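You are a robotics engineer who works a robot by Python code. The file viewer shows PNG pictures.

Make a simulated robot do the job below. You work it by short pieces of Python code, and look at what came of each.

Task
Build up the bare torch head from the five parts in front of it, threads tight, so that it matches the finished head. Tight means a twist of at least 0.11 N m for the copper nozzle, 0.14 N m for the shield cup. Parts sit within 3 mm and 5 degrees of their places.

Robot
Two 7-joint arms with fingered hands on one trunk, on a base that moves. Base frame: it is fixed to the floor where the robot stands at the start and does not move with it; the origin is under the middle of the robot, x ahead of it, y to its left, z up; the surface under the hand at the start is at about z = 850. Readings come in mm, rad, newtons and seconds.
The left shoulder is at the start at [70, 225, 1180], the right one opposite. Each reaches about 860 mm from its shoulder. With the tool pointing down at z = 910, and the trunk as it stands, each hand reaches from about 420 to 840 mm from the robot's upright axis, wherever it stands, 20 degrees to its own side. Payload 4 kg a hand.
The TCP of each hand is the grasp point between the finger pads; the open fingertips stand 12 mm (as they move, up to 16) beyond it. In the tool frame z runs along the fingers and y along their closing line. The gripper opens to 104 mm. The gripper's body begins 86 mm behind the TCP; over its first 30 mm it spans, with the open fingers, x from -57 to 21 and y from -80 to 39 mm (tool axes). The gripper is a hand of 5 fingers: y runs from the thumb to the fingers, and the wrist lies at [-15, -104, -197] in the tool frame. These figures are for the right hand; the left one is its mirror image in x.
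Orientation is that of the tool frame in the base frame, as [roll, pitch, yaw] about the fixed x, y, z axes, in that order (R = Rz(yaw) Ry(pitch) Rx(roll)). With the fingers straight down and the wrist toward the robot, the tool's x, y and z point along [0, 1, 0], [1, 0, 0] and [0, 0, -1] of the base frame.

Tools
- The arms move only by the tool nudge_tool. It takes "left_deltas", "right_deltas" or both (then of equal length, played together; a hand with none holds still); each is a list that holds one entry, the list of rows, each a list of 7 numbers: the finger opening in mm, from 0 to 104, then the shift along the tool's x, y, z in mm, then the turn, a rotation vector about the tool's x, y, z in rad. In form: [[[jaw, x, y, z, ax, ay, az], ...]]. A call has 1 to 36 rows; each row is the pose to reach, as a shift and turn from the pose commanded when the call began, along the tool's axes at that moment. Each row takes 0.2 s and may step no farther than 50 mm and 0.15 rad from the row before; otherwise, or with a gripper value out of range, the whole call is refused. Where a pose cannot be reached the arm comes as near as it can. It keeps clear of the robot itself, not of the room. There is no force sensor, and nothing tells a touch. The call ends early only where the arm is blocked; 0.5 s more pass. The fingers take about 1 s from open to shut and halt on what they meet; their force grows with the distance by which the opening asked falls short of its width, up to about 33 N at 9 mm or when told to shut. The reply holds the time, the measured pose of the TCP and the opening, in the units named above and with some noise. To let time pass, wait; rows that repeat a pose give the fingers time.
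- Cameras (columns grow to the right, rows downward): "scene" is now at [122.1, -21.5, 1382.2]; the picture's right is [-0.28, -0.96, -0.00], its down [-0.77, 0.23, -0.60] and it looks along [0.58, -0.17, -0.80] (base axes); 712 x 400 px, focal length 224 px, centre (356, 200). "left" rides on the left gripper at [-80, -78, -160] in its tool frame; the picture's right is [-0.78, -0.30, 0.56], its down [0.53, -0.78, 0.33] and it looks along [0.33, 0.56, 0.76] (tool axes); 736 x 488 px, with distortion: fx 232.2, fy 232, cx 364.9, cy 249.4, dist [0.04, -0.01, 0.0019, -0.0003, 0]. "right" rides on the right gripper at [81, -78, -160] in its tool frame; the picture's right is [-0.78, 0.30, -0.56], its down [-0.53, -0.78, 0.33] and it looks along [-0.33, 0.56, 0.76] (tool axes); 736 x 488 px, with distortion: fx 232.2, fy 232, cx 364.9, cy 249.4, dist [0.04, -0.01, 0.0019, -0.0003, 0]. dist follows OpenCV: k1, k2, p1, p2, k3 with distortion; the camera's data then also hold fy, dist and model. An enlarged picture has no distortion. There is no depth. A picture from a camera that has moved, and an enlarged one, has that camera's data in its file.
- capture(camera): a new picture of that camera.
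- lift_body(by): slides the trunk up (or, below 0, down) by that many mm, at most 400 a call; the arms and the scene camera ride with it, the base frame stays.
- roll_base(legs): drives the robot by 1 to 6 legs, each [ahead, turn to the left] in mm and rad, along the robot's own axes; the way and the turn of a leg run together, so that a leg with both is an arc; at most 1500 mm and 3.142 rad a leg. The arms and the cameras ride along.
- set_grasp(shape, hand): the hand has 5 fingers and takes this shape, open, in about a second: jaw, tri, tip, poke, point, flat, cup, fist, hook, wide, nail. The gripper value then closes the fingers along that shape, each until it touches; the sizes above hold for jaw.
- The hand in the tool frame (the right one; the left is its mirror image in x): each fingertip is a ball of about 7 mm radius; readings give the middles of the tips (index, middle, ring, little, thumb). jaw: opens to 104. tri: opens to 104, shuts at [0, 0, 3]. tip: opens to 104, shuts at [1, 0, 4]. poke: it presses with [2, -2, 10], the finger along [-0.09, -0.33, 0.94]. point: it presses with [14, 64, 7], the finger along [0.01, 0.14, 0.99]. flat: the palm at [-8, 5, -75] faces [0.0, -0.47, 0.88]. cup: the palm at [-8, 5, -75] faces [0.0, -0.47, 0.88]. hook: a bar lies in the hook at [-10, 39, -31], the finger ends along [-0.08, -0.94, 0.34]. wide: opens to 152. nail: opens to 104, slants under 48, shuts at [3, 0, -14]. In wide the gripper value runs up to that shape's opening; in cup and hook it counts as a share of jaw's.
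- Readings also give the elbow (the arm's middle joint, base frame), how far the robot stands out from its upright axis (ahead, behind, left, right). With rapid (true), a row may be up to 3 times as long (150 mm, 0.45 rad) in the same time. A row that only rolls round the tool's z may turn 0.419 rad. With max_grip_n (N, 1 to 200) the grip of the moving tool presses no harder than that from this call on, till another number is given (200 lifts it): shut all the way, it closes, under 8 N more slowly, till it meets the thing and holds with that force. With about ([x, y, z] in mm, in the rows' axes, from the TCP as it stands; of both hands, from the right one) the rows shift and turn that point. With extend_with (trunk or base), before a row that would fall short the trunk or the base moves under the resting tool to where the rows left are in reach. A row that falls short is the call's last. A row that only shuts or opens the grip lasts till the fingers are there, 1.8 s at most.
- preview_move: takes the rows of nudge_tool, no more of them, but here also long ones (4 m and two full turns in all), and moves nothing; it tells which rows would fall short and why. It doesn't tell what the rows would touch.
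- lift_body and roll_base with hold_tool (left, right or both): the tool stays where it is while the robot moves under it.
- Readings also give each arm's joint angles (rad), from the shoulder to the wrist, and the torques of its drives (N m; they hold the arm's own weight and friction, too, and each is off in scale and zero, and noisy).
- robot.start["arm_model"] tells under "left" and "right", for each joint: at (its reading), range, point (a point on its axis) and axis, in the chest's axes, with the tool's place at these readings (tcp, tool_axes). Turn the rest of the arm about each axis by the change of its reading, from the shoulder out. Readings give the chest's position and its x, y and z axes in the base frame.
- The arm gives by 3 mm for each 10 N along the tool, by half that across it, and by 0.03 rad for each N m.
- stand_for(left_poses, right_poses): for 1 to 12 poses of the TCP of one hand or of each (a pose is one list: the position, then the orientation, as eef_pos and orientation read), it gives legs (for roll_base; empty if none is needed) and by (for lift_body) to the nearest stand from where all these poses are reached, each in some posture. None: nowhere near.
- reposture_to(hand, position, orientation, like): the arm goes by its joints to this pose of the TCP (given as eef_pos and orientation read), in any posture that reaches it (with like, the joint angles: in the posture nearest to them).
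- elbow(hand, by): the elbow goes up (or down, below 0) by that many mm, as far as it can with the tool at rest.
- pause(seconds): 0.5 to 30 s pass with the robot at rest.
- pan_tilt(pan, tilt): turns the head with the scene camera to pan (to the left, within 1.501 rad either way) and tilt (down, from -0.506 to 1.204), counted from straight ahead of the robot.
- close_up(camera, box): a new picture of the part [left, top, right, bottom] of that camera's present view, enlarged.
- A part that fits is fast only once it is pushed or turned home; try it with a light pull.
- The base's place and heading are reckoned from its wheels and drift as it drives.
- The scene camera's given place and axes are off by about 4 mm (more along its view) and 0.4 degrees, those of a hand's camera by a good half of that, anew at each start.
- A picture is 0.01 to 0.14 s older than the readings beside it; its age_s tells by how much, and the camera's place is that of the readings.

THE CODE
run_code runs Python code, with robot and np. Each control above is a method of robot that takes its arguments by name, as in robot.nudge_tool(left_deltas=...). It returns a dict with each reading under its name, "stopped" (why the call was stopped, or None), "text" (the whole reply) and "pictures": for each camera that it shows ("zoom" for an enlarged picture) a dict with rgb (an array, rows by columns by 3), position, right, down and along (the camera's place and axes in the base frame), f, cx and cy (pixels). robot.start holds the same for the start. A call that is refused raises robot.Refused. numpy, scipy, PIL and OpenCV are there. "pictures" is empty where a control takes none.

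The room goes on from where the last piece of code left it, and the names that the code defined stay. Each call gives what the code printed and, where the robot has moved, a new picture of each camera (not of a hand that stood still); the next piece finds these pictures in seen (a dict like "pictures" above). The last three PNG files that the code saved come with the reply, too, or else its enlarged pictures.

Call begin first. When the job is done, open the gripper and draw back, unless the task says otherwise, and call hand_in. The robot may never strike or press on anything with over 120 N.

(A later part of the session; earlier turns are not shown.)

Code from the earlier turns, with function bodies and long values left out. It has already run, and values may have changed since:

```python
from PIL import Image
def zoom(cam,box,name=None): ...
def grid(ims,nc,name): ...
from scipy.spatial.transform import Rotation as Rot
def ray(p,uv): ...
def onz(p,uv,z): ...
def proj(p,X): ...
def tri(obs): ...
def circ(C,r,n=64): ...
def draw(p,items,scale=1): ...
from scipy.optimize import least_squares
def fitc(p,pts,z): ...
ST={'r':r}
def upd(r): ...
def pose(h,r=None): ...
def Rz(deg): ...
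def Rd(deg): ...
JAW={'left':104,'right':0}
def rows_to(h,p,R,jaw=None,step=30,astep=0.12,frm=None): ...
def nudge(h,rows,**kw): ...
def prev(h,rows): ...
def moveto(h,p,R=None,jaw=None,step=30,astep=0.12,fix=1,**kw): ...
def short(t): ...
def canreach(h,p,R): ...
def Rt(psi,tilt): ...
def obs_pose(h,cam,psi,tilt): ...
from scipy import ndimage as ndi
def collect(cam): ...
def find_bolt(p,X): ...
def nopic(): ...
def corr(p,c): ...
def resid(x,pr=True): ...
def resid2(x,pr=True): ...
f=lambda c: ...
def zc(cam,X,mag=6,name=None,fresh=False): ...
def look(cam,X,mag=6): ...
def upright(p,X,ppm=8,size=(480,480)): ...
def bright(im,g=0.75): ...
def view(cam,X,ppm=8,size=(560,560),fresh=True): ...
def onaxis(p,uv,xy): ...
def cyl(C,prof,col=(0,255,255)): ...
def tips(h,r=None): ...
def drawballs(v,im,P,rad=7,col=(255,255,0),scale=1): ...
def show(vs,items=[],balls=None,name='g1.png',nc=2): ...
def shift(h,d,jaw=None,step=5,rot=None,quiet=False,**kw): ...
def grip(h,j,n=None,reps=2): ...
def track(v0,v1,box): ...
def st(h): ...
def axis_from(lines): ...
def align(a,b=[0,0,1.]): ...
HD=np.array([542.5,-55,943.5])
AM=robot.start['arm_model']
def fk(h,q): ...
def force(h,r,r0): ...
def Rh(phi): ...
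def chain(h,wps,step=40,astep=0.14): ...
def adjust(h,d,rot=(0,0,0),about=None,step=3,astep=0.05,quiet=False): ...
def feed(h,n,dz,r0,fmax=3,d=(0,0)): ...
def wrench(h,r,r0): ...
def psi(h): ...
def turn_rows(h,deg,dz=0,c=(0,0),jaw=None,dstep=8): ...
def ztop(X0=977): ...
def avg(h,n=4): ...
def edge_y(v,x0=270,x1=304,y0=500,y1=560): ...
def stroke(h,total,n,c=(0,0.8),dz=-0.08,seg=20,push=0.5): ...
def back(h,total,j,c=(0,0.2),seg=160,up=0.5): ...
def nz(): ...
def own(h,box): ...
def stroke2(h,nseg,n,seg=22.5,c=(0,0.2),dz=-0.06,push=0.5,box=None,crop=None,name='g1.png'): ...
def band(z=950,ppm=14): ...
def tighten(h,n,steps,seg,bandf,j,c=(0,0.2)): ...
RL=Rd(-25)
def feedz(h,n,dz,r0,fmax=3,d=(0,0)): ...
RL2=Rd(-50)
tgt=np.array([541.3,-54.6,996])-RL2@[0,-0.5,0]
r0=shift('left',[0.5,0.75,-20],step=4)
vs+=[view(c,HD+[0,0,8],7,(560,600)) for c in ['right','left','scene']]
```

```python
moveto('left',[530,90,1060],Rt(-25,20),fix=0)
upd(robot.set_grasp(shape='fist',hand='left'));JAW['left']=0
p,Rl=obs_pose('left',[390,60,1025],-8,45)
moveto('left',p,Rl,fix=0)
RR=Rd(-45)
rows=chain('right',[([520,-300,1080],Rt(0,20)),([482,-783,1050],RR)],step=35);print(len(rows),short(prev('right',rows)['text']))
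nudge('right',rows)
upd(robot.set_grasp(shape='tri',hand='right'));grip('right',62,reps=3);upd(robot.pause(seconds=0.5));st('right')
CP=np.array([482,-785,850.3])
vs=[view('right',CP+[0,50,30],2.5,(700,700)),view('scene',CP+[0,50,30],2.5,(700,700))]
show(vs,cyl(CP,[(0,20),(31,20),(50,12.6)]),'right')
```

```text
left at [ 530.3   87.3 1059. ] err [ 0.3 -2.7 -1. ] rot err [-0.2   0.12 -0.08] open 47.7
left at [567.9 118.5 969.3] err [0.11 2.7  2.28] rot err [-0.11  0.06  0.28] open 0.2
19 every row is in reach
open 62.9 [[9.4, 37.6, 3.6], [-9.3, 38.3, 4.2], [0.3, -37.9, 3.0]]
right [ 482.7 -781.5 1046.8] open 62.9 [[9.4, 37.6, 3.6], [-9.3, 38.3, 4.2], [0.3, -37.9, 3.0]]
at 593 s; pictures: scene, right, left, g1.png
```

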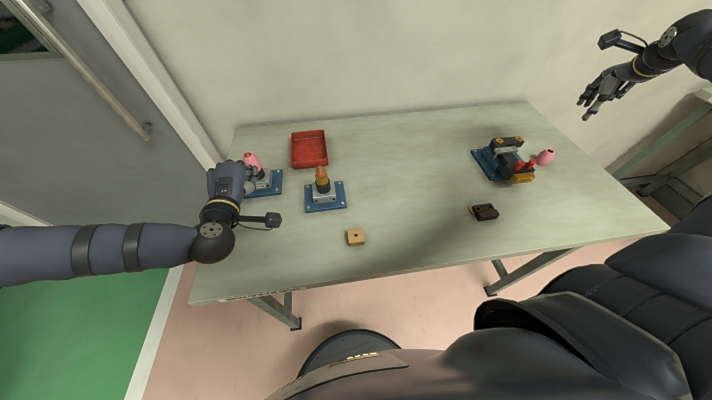

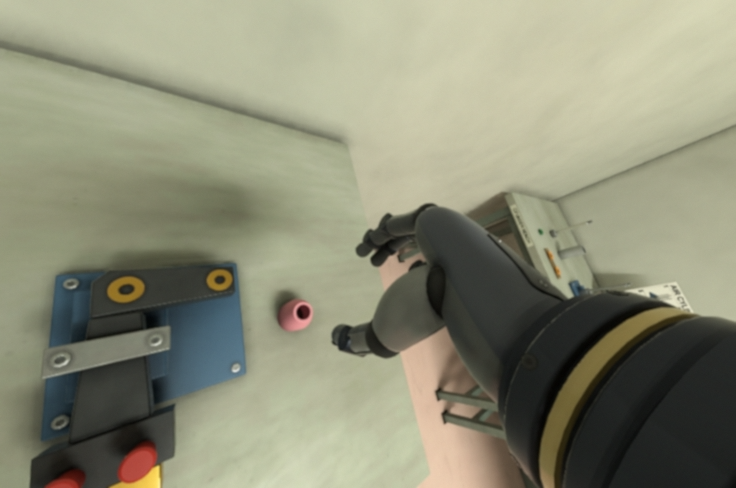

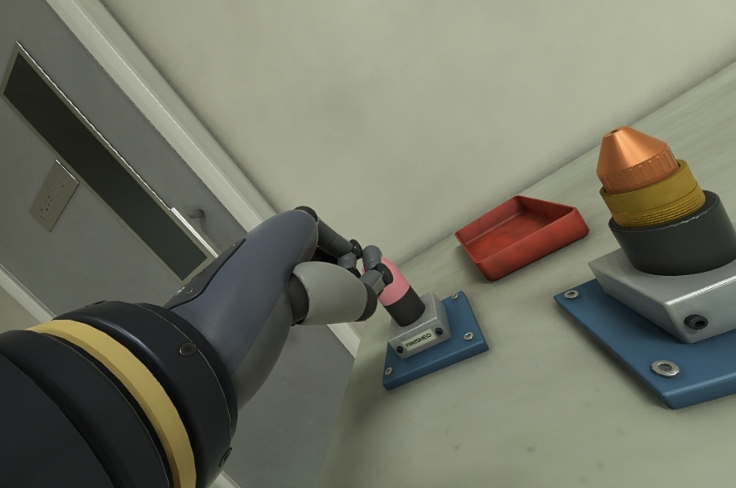

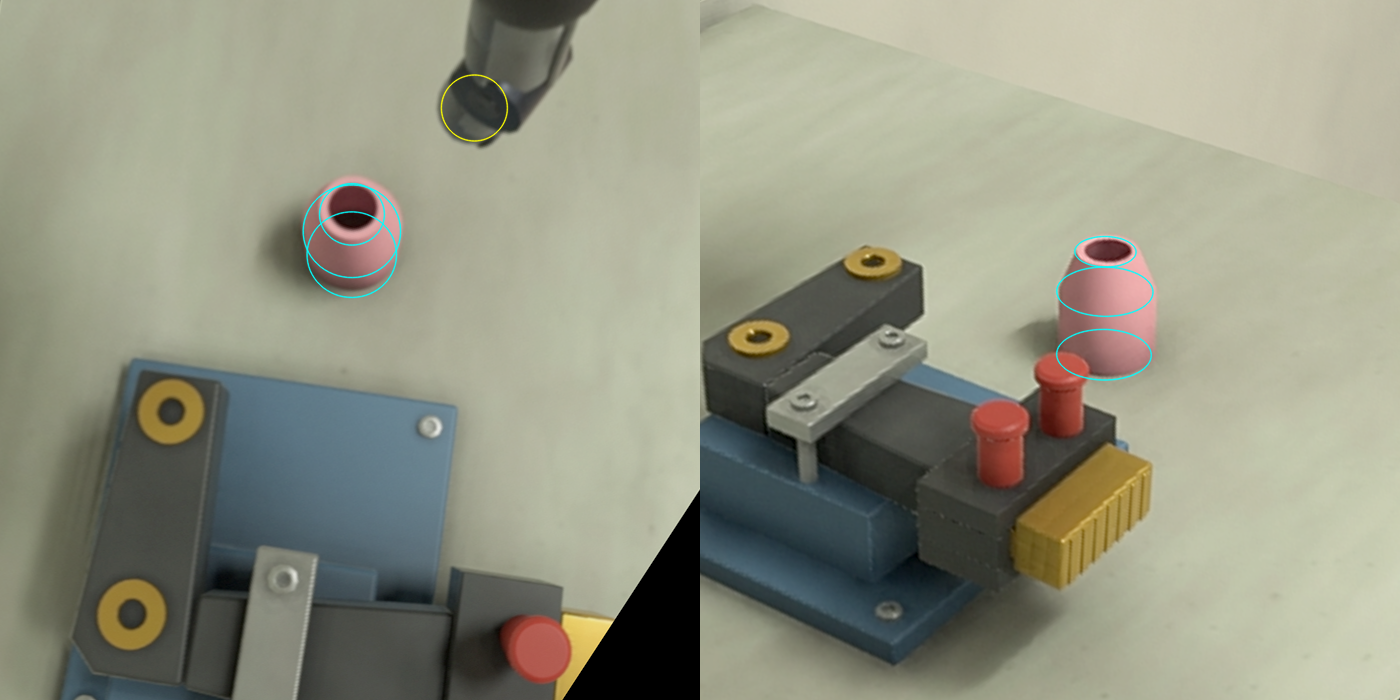

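```python
print('pin',tri([(vs[0],(538,650)),(vs[1],(361,369))]),'bush',tri([(vs[0],(171,411)),(vs[1],(173,262))]),'bolt',tri([(vs[0],(283,578)),(vs[1],(191,336))]))
print('cup',tri([(vs[0],(353,206)),(vs[1],(408,250))]),onz(vs[0],(353,206),900),onz(vs[1],(408,250),900))
print('plate',onz(vs[0],(456,406),862),onz(vs[0],(133,358),862))
print(short(prev('right',chain('right',[([482,-788,877],RR)]))['text']))
```

```text
pin (array([ 425.15, -631.34,  947.11]), [0.08, 0.08]) bush (array([ 543.82, -704.52,  920.46]), [0.32, 0.32]) bolt (array([ 503.18, -649.59,  928.27]), [0.55, 0.55])
cup (array([ 481.75, -788.29,  899.3 ]), [0.38, 0.38]) [ 481.44 -788.25  900.  ] [ 481.49 -786.86  900.  ]
plate [ 437.6  -715.39  862.  ] [ 573.49 -734.22  862.  ]
right hand would fall short: row 5 (row 5: joint 1 at its end (1 is at the shoulder); short by 9.0 mm and 0.0 rad; another posture of the arm reaches the last pose; with extend_with the robot looks for a place from which the rows
at 593 s; pictures: scene
```

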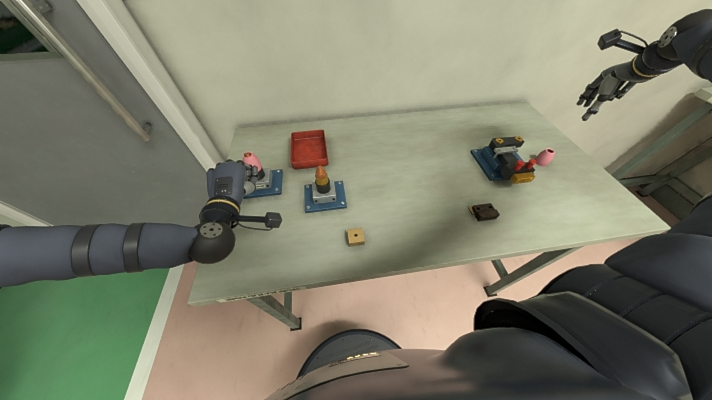

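```python
r=ST['r'];print(r['right_joint angles'],r['right_elbow'],r['chest position'])
for ps in [-30,-45,-60,-70]:
    print(ps,prev('right',chain('right',[([482,-788,1000],Rd(ps)),([482,-788,877],Rd(ps))]))['text'].split('\n')[0][:330])
```

```text
[-0.625, 1.885, 0.323, 0.864, 1.819, -0.871, 0.265] [148.3, -540.1, 1256.4] [0.4, -0.1, 1182.6]
-30 right hand would fall short: row 6 (row 6: joint 1, 5 at its end (1 is at the shoulder); short by 30.0 mm and 0.0 rad; another posture of the arm reaches the last pose; with extend_with the robot looks for a place from which the rows are in reach)
-45 right hand would fall short: row 6 (row 6: joint 1 at its end (1 is at the shoulder); short by 7.0 mm and 0.0 rad; another posture of the arm reaches the last pose; with extend_with the robot looks for a place from which the rows are in reach)
-60 right hand would fall short: row 6 (row 6: joint 1 at its end (1 is at the shoulder); short by 7.0 mm and 0.0 rad; another posture of the arm reaches the last pose; with extend_with the robot looks for a place from which the rows are in reach)
-70 right hand would fall short: row 8 (row 8: joint 1 at its end (1 is at the shoulder); short by 9.0 mm and 0.0 rad; another posture of the arm reaches the last pose; with extend_with the robot looks for a place from which the rows are in reach)
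at 593 s; pictures: scene
```

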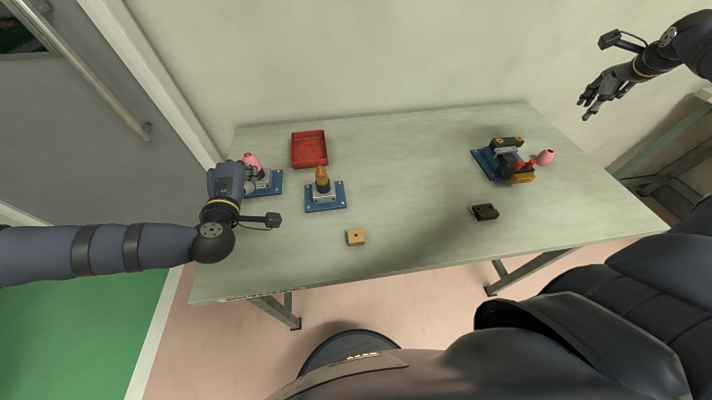

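```python
def ik(h,p,R_,q0):
    ch=np.array(ST['r']['chest position']);rg=np.array(AM[h]['range'])
    def f(q):
        t,Q,_,_=fk(h,q);return np.r_[(t+ch-p)/1.0,Rot.from_matrix(Q@R_.T).as_rotvec()*200,(q-q0)*0.3]
    s=least_squares(f,np.clip(q0,rg[:,0]+.01,rg[:,1]-.01),bounds=(rg[:,0],rg[:,1]));return s.x,np.abs(s.fun[:6]).max(),fk(h,s.x)[3][3]+ch
P1=np.array([482,-788,1080.])
for q0 in [[1.2,1.0,-0.8,0.9,1.0,-1.2,0],[1.6,1.0,-1.2,0.9,0.5,-1.0,0],[0.9,1.1,-0.3,1.0,1.0,-1.6,0.2]]:
    print(ik('right',P1,RR,np.array(q0)),ik('right',np.array([482,-788,877.]),RR,np.array(q0)))
```

```text
(array([ 1.32,  1.3 , -0.71,  0.8 ,  0.97, -1.31,  0.15]), np.float64(8.247776428378927e-05), array([ 171.54, -539.41, 1172.2 ])) (array([ 0.76,  1.29, -0.76,  0.78,  1.25, -0.81,  0.27]), np.float64(0.0007003052316416001), array([ 152.95, -538.2 , 1117.2 ]))
(array([ 1.5 ,  1.34, -1.03,  0.8 ,  1.1 , -1.25,  0.19]), np.float64(0.0003467883680859138), array([ 163.3 , -542.1 , 1186.52])) (array([ 0.99,  1.33, -1.16,  0.78,  1.41, -0.74,  0.3 ]), np.float64(0.0008037419798825301), array([ 154.96, -541.14, 1136.78]))
(array([ 1.17,  1.22, -0.34,  0.8 ,  0.76, -1.38,  0.09]), np.float64(0.00044553512373113335), array([ 187.7 , -532.47, 1152.91])) (array([ 0.56,  1.16, -0.2 ,  0.78,  0.94, -0.95,  0.18]), np.float64(0.0004699692860595625), array([ 159.1 , -525.75, 1078.42]))
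at 593 s; pictures: none, as the robot has not moved
```

```python
moveto('right',P1,RR,fix=0)
r=upd(robot.reposture_to(hand='right',position=P1.tolist(),orientation=Rot.from_matrix(RR).as_euler('xyz').tolist(),like=[1.2,1.24,-0.45,0.8,0.82,-1.36,0.1]))
print(r['right_joint angles'],r['right_elbow']);st('right')
print(short(prev('right',chain('right',[([482,-788,877],RR)]))['text']))
```

```text
right at [ 482.  -788.9 1077.5] err [ 0.  -0.9 -2.5] rot err [ 0.31 -0.1  -0.02] open 62.9
[1.124, 1.211, -0.293, 0.808, 0.742, -1.381, 0.089] [187.8, -533.5, 1151.7]
right [ 482.  -788.2 1080.1] open 62.9 [[9.4, 37.6, 3.6], [-9.3, 38.3, 4.2], [0.3, -37.9, 3.0]]
every row is in reach
at 598 s; pictures: scene, right
```

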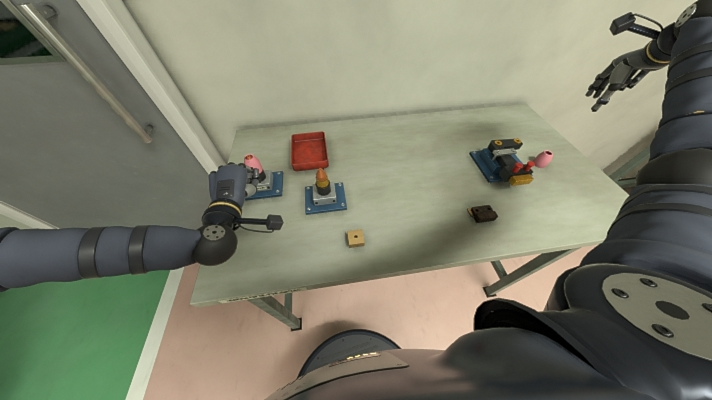

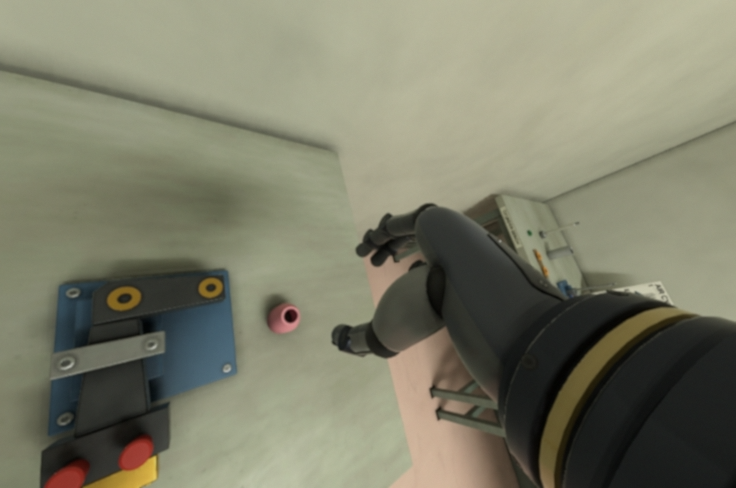

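```python
CP=np.array([481.6,-788.2,850.3])
moveto('right',CP+[0,0,85],RR,fix=0,step=20);upd(robot.pause(seconds=0.5))
vs=[view(c,CP+[0,0,30],5) for c in ['right','scene']]
moveto('right',CP+[0,0,26.5],RR,fix=0,step=8);upd(robot.pause(seconds=0.5));st('right')
vs+=[view(c,CP+[0,0,30],5) for c in ['right','scene']]
show(vs,cyl(CP,[(0,20),(31,20),(50,12.6)]),'right')
```

```text
right at [ 482.2 -789.6  936.5] err [ 0.6 -1.4  1.2] rot err [-0.06  0.1   0.38] open 62.9
right at [ 480.2 -785.6  876.2] err [-1.4  2.6 -0.6] rot err [-0.02 -0.27 -0.02] open 62.9
right [ 480.2 -785.7  876.7] open 62.9 [[9.4, 37.6, 3.6], [-9.3, 38.3, 4.2], [0.3, -37.9, 3.0]]
at 603 s; pictures: scene, right, g1.png
```

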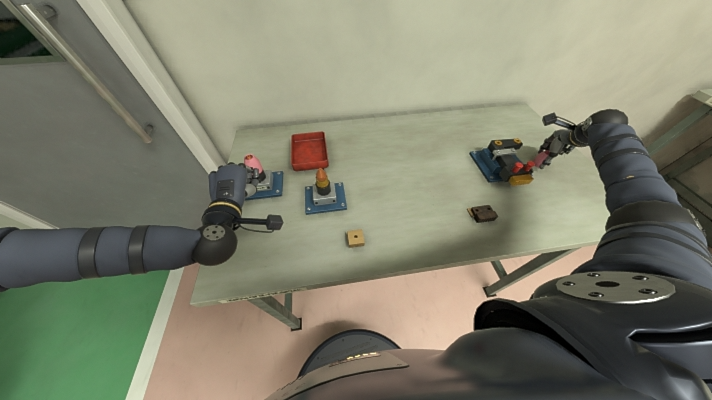

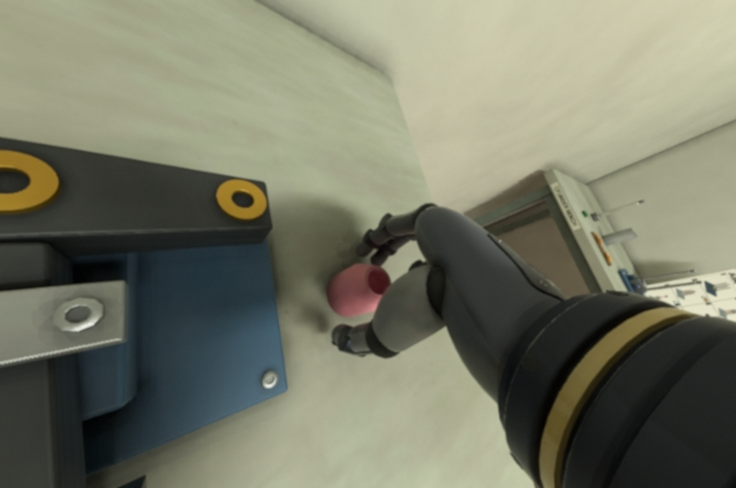

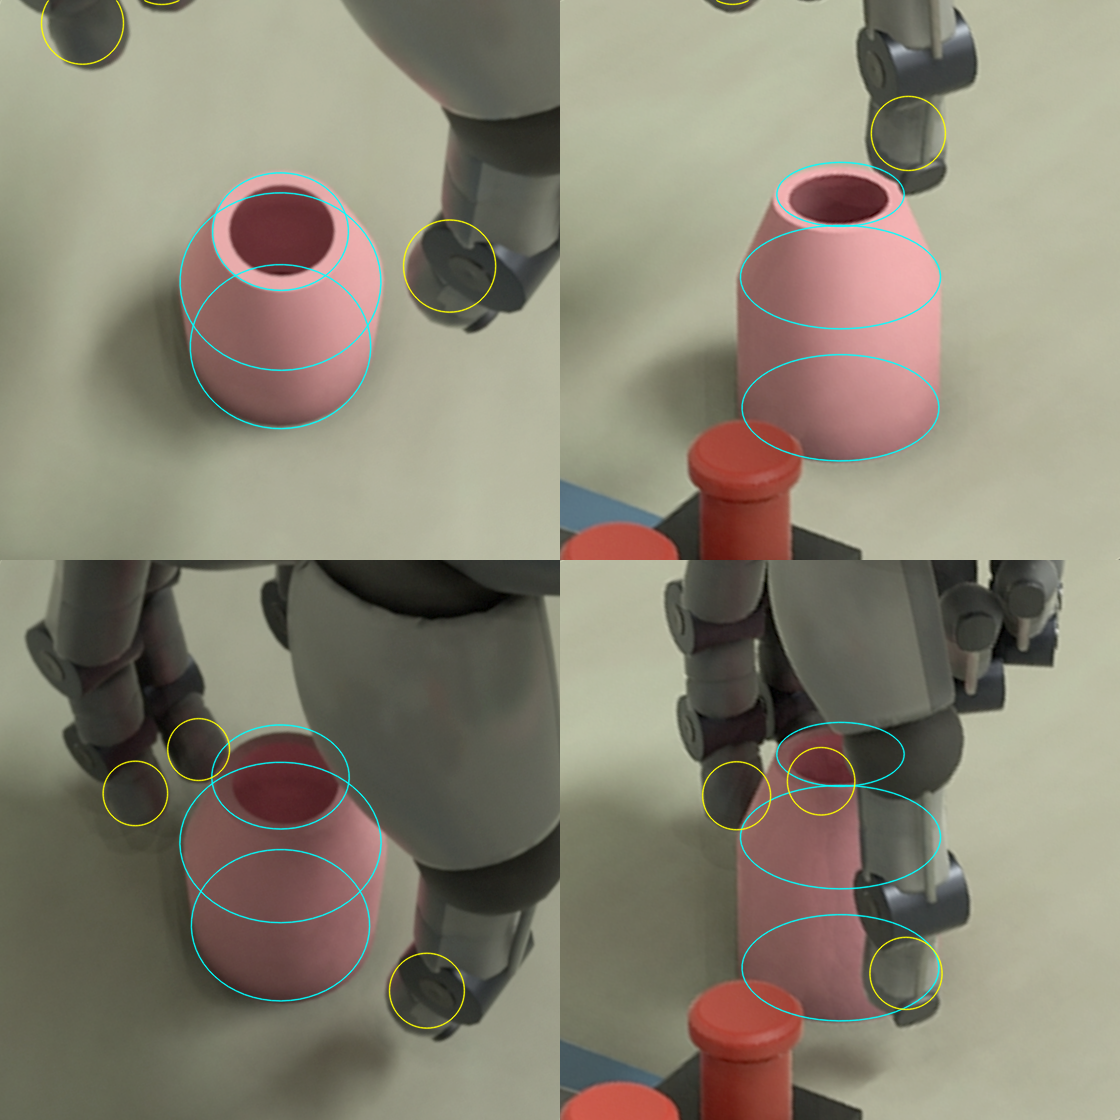

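```python
shift('right',RR@[-0.5,1.8,0]);r0=ST['r']
grip('right',0,7,1);r=upd(robot.pause(seconds=1));st('right');print(force('right',r,r0))
vs=[view(c,CP+[0,0,30],5) for c in ['right','scene']]
shift('right',[0,0,8],step=4);upd(robot.pause(seconds=3));st('right')
vs+=[view(c,CP+[0,0,38],5) for c in ['right','scene']]
show(vs,[],None)
```

```text
right at [ 481.8 -787.9  875.1] moved [ 1.6 -2.2 -1.6] open 62.9
open 32.6 [[9.2, 21.7, 3.2], [-8.7, 22.7, 3.5], [0.2, -27.1, 3.6]]
right [ 481.7 -787.8  874.7] open 32.1 [[9.2, 21.7, 3.2], [-8.7, 22.7, 3.5], [0.2, -27.1, 3.6]]
[-0.29 -0.2  -0.73]
right at [ 482.6 -788.5  884.5] moved [ 0.9 -0.7  9.8] open 32.1
right [ 482.1 -788.5  884.5] open 32.1 [[9.2, 21.7, 3.2], [-8.7, 22.7, 3.5], [0.2, -27.1, 3.6]]
at 610 s; pictures: scene, right, g1.png
```

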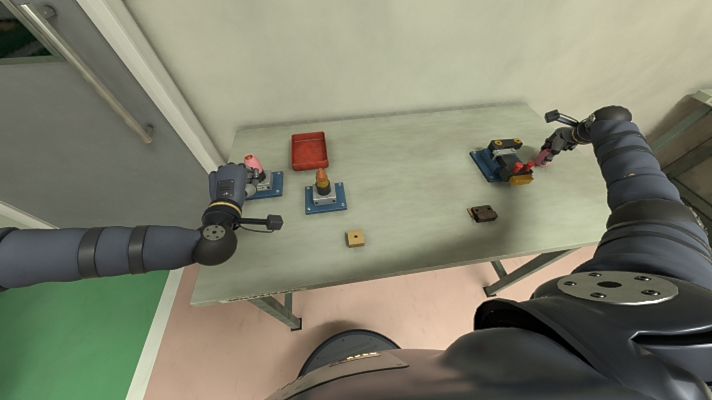

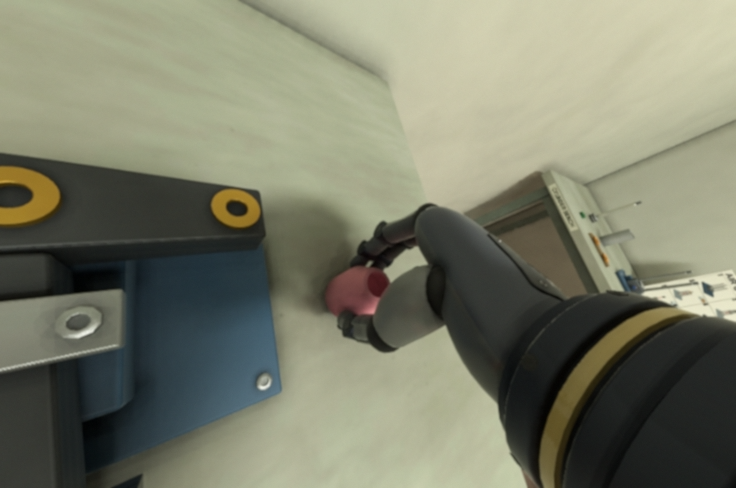

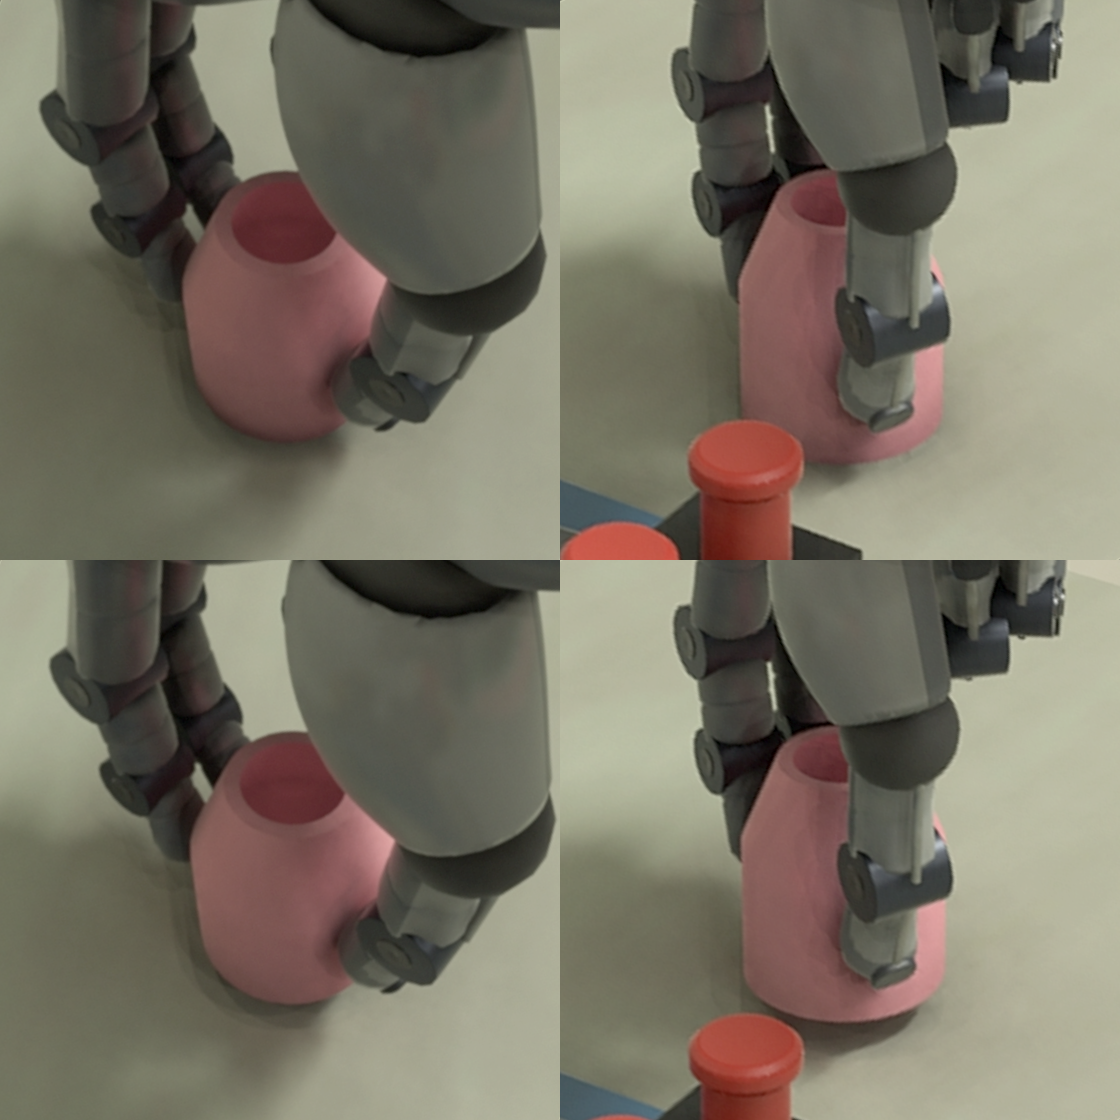

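```python
R=Rd(65)
tgt=np.array([543.3,-55.3,1010])-R@[0,-1.3,0]
rows1=chain('right',[([482,-788,1035],RR)],step=15)
nudge('right',rows1)
rows=chain('right',[([520,-450,1035],Rd(0)),([535,-150,1035],R),(tgt+[0,0,20],R)],step=25);print(len(rows),short(prev('right',rows)['text']))
nudge('right',rows);print(ST['r']['right_joint angles'])
moveto('right',tgt,R,fix=0,step=5);st('right')
vs=[view(c,HD+[0,0,35],5.5,(560,760)) for c in ['left','right','scene']]
show(vs,[],None,nc=3)
```

```text
31 every row is in reach
[1.059, 0.433, -0.716, 1.728, 1.232, -1.557, -0.161]
right at [ 543.8  -53.  1010.8] err [-0.05  1.12  0.8 ] rot err [-0.09  0.42  0.22] open 33.0
right [ 543.8  -53.  1010.8] open 33.0 [[9.6, 20.7, 5.0], [-9.5, 22.2, 4.2], [1.6, -27.3, 3.7]]
at 621 s; pictures: scene, right, g1.png
```

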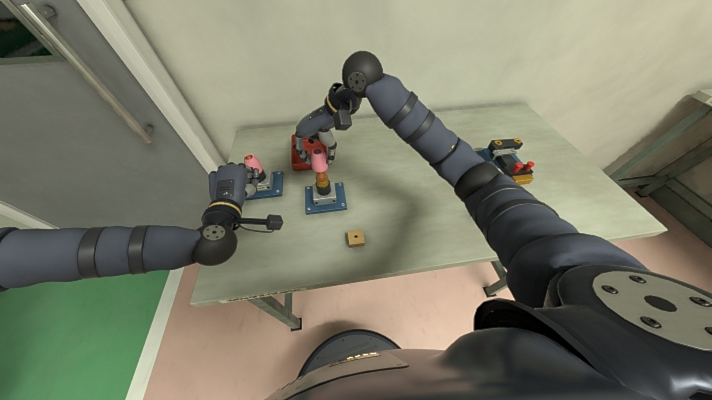

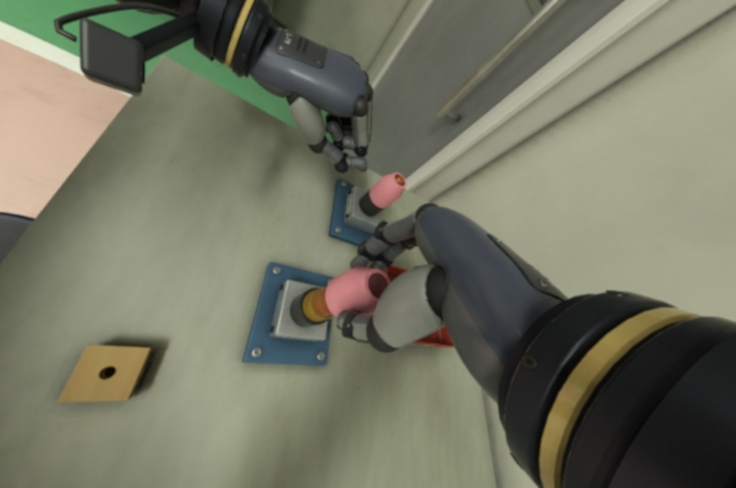

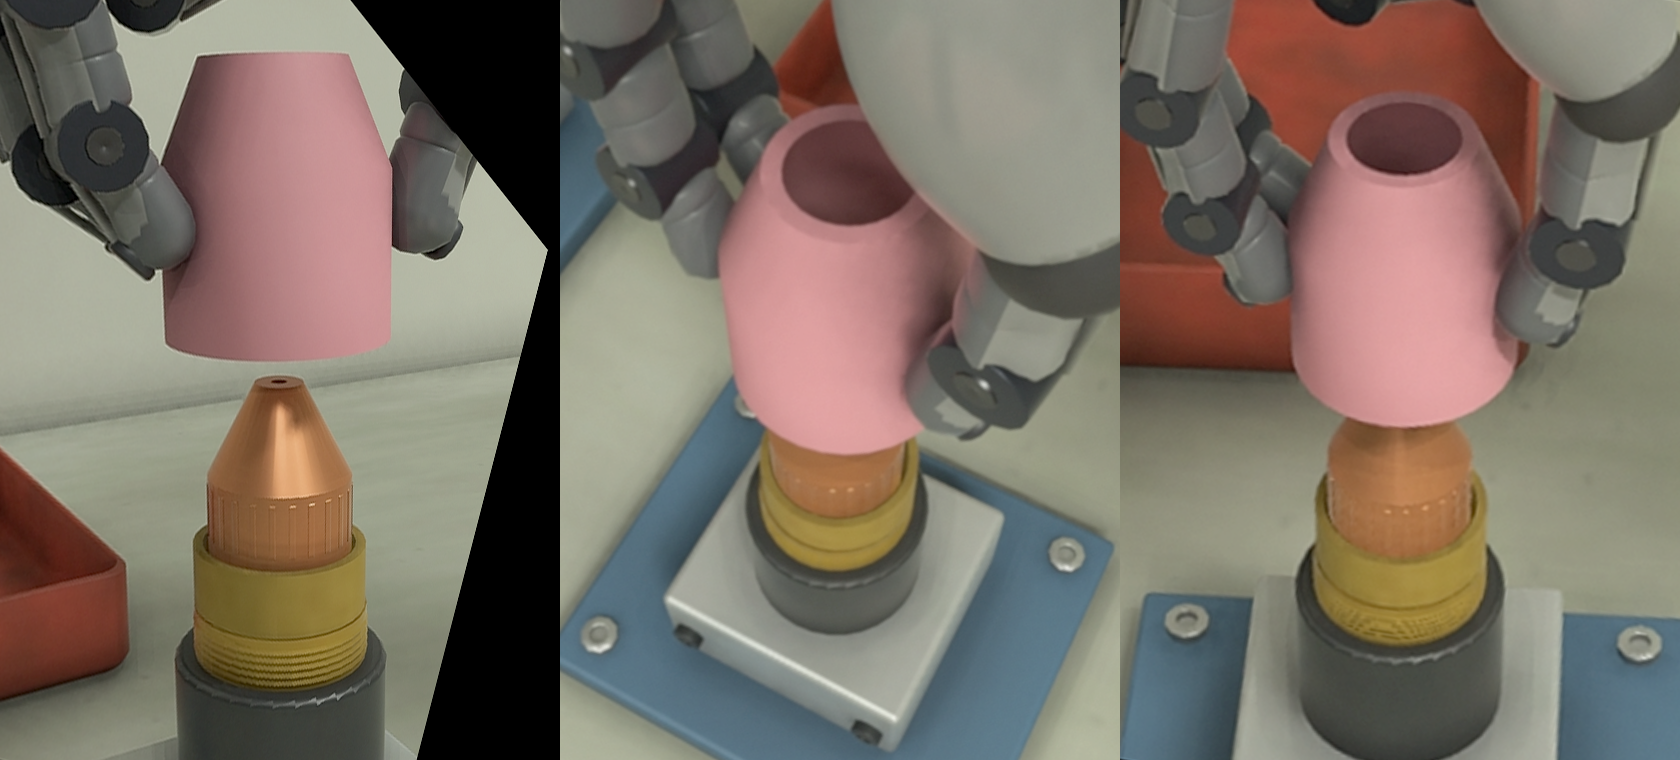

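```python
r0=shift('right',[-1.4,1.05,-34],step=4)
vs=[view(c,HD+[0,0,12],7,(560,700)) for c in ['left','right','scene']]
show(vs,[],None,nc=3)
```

```text
right at [543.  -52.2 976.7] moved [ -0.8   0.8 -34.1] open 32.9
at 624 s; pictures: scene, right, g1.png
```

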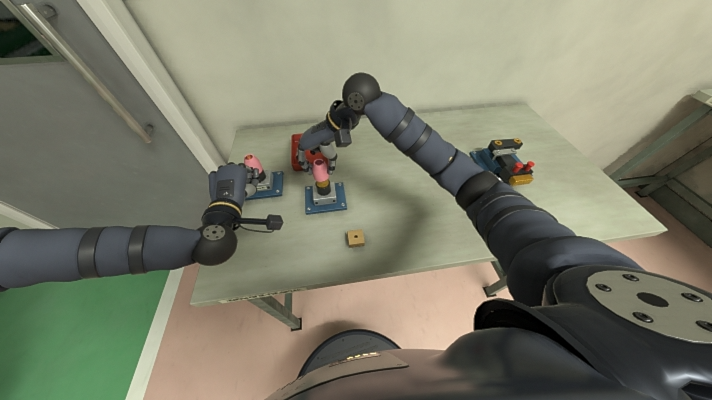

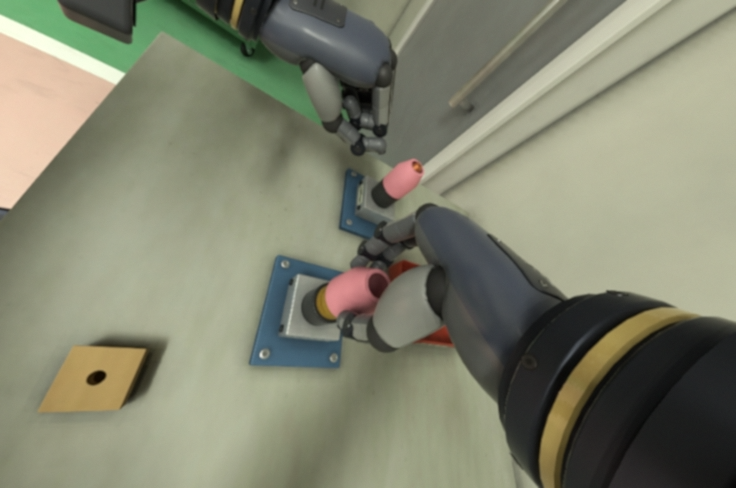

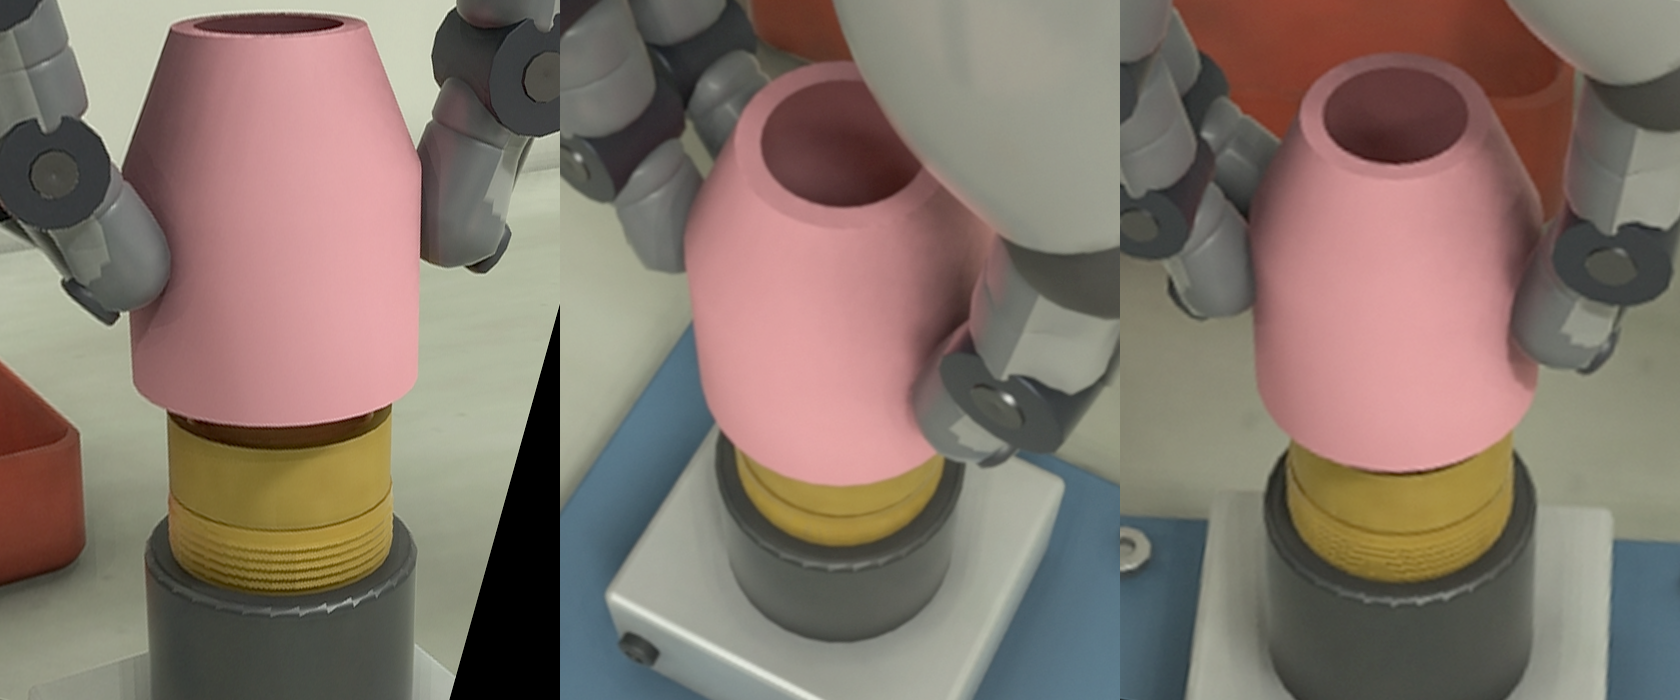

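```python
r0=adjust('right',[-0.55,-0.3,-2],[0.45,-0.35,0],HD+[0,0,6])
ok=feedz('right',16,1.7,r0,3.2)
vs=[view(c,HD+[0,0,5],7,(560,700)) for c in ['left','right','scene']]
show(vs,[],None,nc=3)
```

```text
right [542.5 -54.9 975.5] open 32.9 [[9.6, 20.7, 5.0], [-9.5, 22.2, 4.2], [0.1, -26.5, 3.2]]
[542.8 -53.4 972.1] F [ 0.03 -0.52  1.1 ]
[543.3 -52.9 970.2] F [-0.1  -0.54  0.93]
[542.1 -53.1 969.4] F [ 0.12 -0.94  1.27]
[541.5 -53.6 967.8] F [ 0.03 -0.47  0.83]
[542.  -51.7 965.3] F [-0.06 -0.59  1.13]
[542.6 -52.1 964.6] F [-0.09 -0.57  1.03]
[541.6 -53.1 962.2] F [-0.13 -0.94  1.42]
[541.8 -52.  961.6] F [ 0.44 -0.26  0.63]
[541.3 -52.7 959.8] F [-0.13 -0.67  1.14]
[541.7 -52.9 957.4] F [ 0.14 -0.23  1.17]
[541.1 -53.2 955.6] F [-0.08 -0.64  1.14]
[540.8 -53.2 954. ] F [1.86 0.29 0.66]
[540.6 -53.1 953.8] F [ 2.24 -0.94  3.76]
at 631 s; pictures: scene, right, g1.png
```

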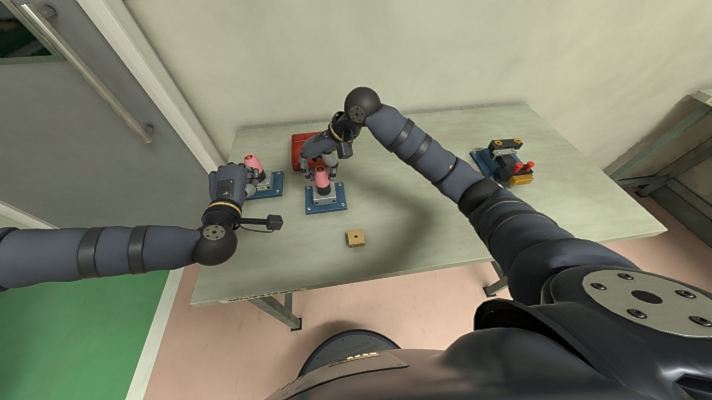

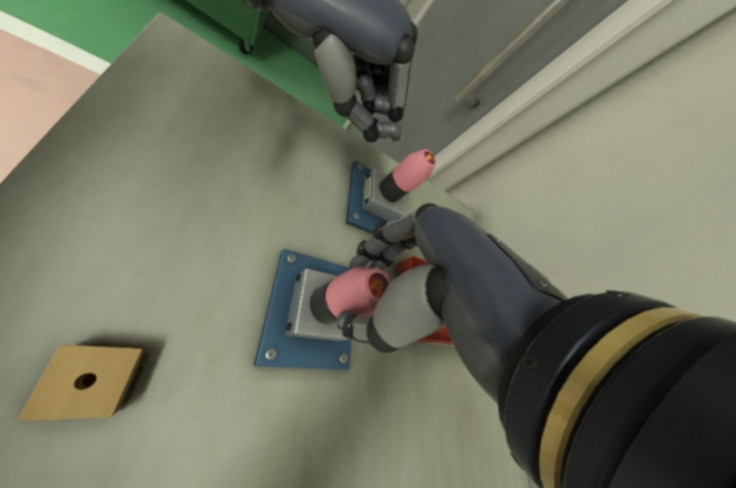

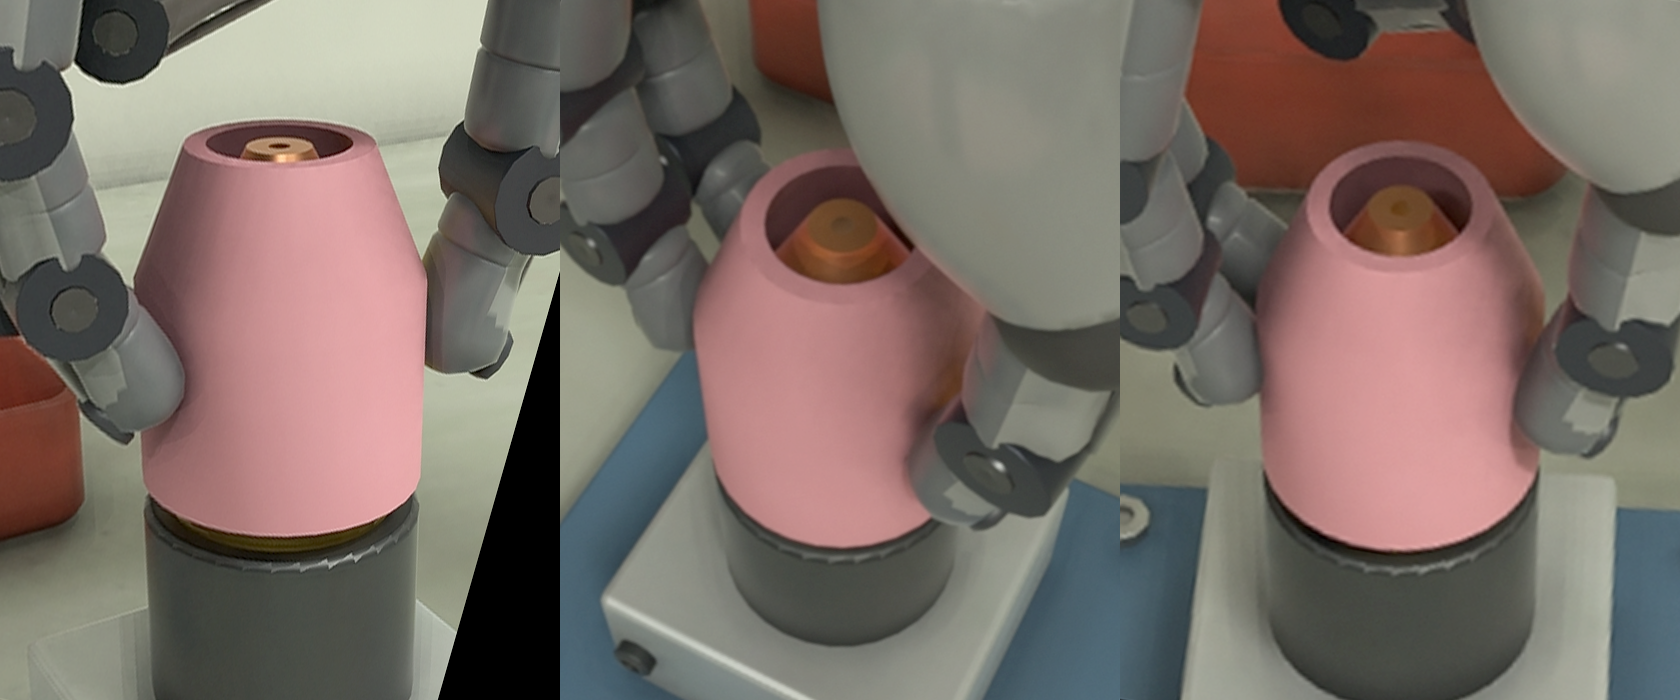

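```python
refc=view('left',HD+[0,0,-15],8,(560,560))
def cupedge(v,t):
    x0=int(265+t[0]);im=v['rgb'][200:430,x0:x0+30].astype(float).mean(1);g=im[:,0]-im[:,1]+0.5*(im[:,2]-im[:,1])+0.2*im[:,2]
    d=ndi.gaussian_filter1d(g,1.0,order=1);i=int(np.argmin(d[2:-2]))+2
    return 200+i+0.5*(d[i-1]-d[i+1])/(d[i-1]-2*d[i]+d[i+1])
ec0=cupedge(refc,[0,0]);print(ec0)
def nz():
    v=view('left',HD+[0,0,-15],8,(560,560));t,m=track(refc,v,(60,430,500,545))
    return (cupedge(v,t)-t[1]-ec0)/8/0.88
CR=(0.3,-1.6)
print(short(prev('right',turn_rows('right',-90,0,CR))['text']))
shift('right',[0.4,0,0])
for k in range(4):
    r=nudge('right',turn_rows('right',-20,-0.12,CR,dstep=6));ft=np.array(r['right_fingertips'])
    print('%6.1f'%psi('right'),pose('right')[0],'sunk %.2f'%nz(),np.array(r['right_joint torques'])[4:],ft[[0,1,4]].tolist())
ra=avg('right');grip('right',56,reps=3);rb=avg('right');print(wrench('right',ra,rb),nz())
print(short(prev('right',turn_rows('right',165,0,CR))['text']))
vs=[view(c,HD+[0,0,5],7,(560,700)) for c in ['left','right','scene']]
show(vs,[],None,nc=3);Image.fromarray(refc['rgb']).save('g2.png')
```

```text
353.10616436965586
every row is in reach
right at [540.7 -53.2 953.6] moved [ 0.1 -0.1 -0.2] open 32.7
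  45.0 [541.9 -52.7 952.1] sunk -0.18 [-0.13  0.53  0.23] [[9.6, 20.7, 5.0], [-8.7, 22.7, 3.8], [-0.3, -26.8, 2.7]]
  25.2 [542.5 -53.5 953.1] sunk 0.03 [-0.43  0.27  0.19] [[9.6, 20.7, 5.0], [-8.7, 22.7, 3.8], [1.7, -25.8, 2.1]]
   5.1 [543.4 -53.2 952.5] sunk 3.83 [-0.13 -0.25  0.15] [[9.6, 21.7, 4.0], [-8.7, 22.7, 3.8], [1.7, -25.8, 2.1]]
 -14.9 [543.8 -53.5 952.5] sunk 5.07 [-0.19 -0.68  0.11] [[9.6, 21.7, 4.0], [-8.7, 22.7, 3.8], [2.0, -25.5, 3.8]]
open 55.7 [[9.0, 34.7, 4.0], [-8.9, 34.6, 4.7], [-0.3, -36.6, 3.1]]
[4.6  2.25 2.48 0.04 0.02 0.1 ] 1.7705624327525336
every row is in reach
at 642 s; pictures: scene, right, g1.png, g2.png
```

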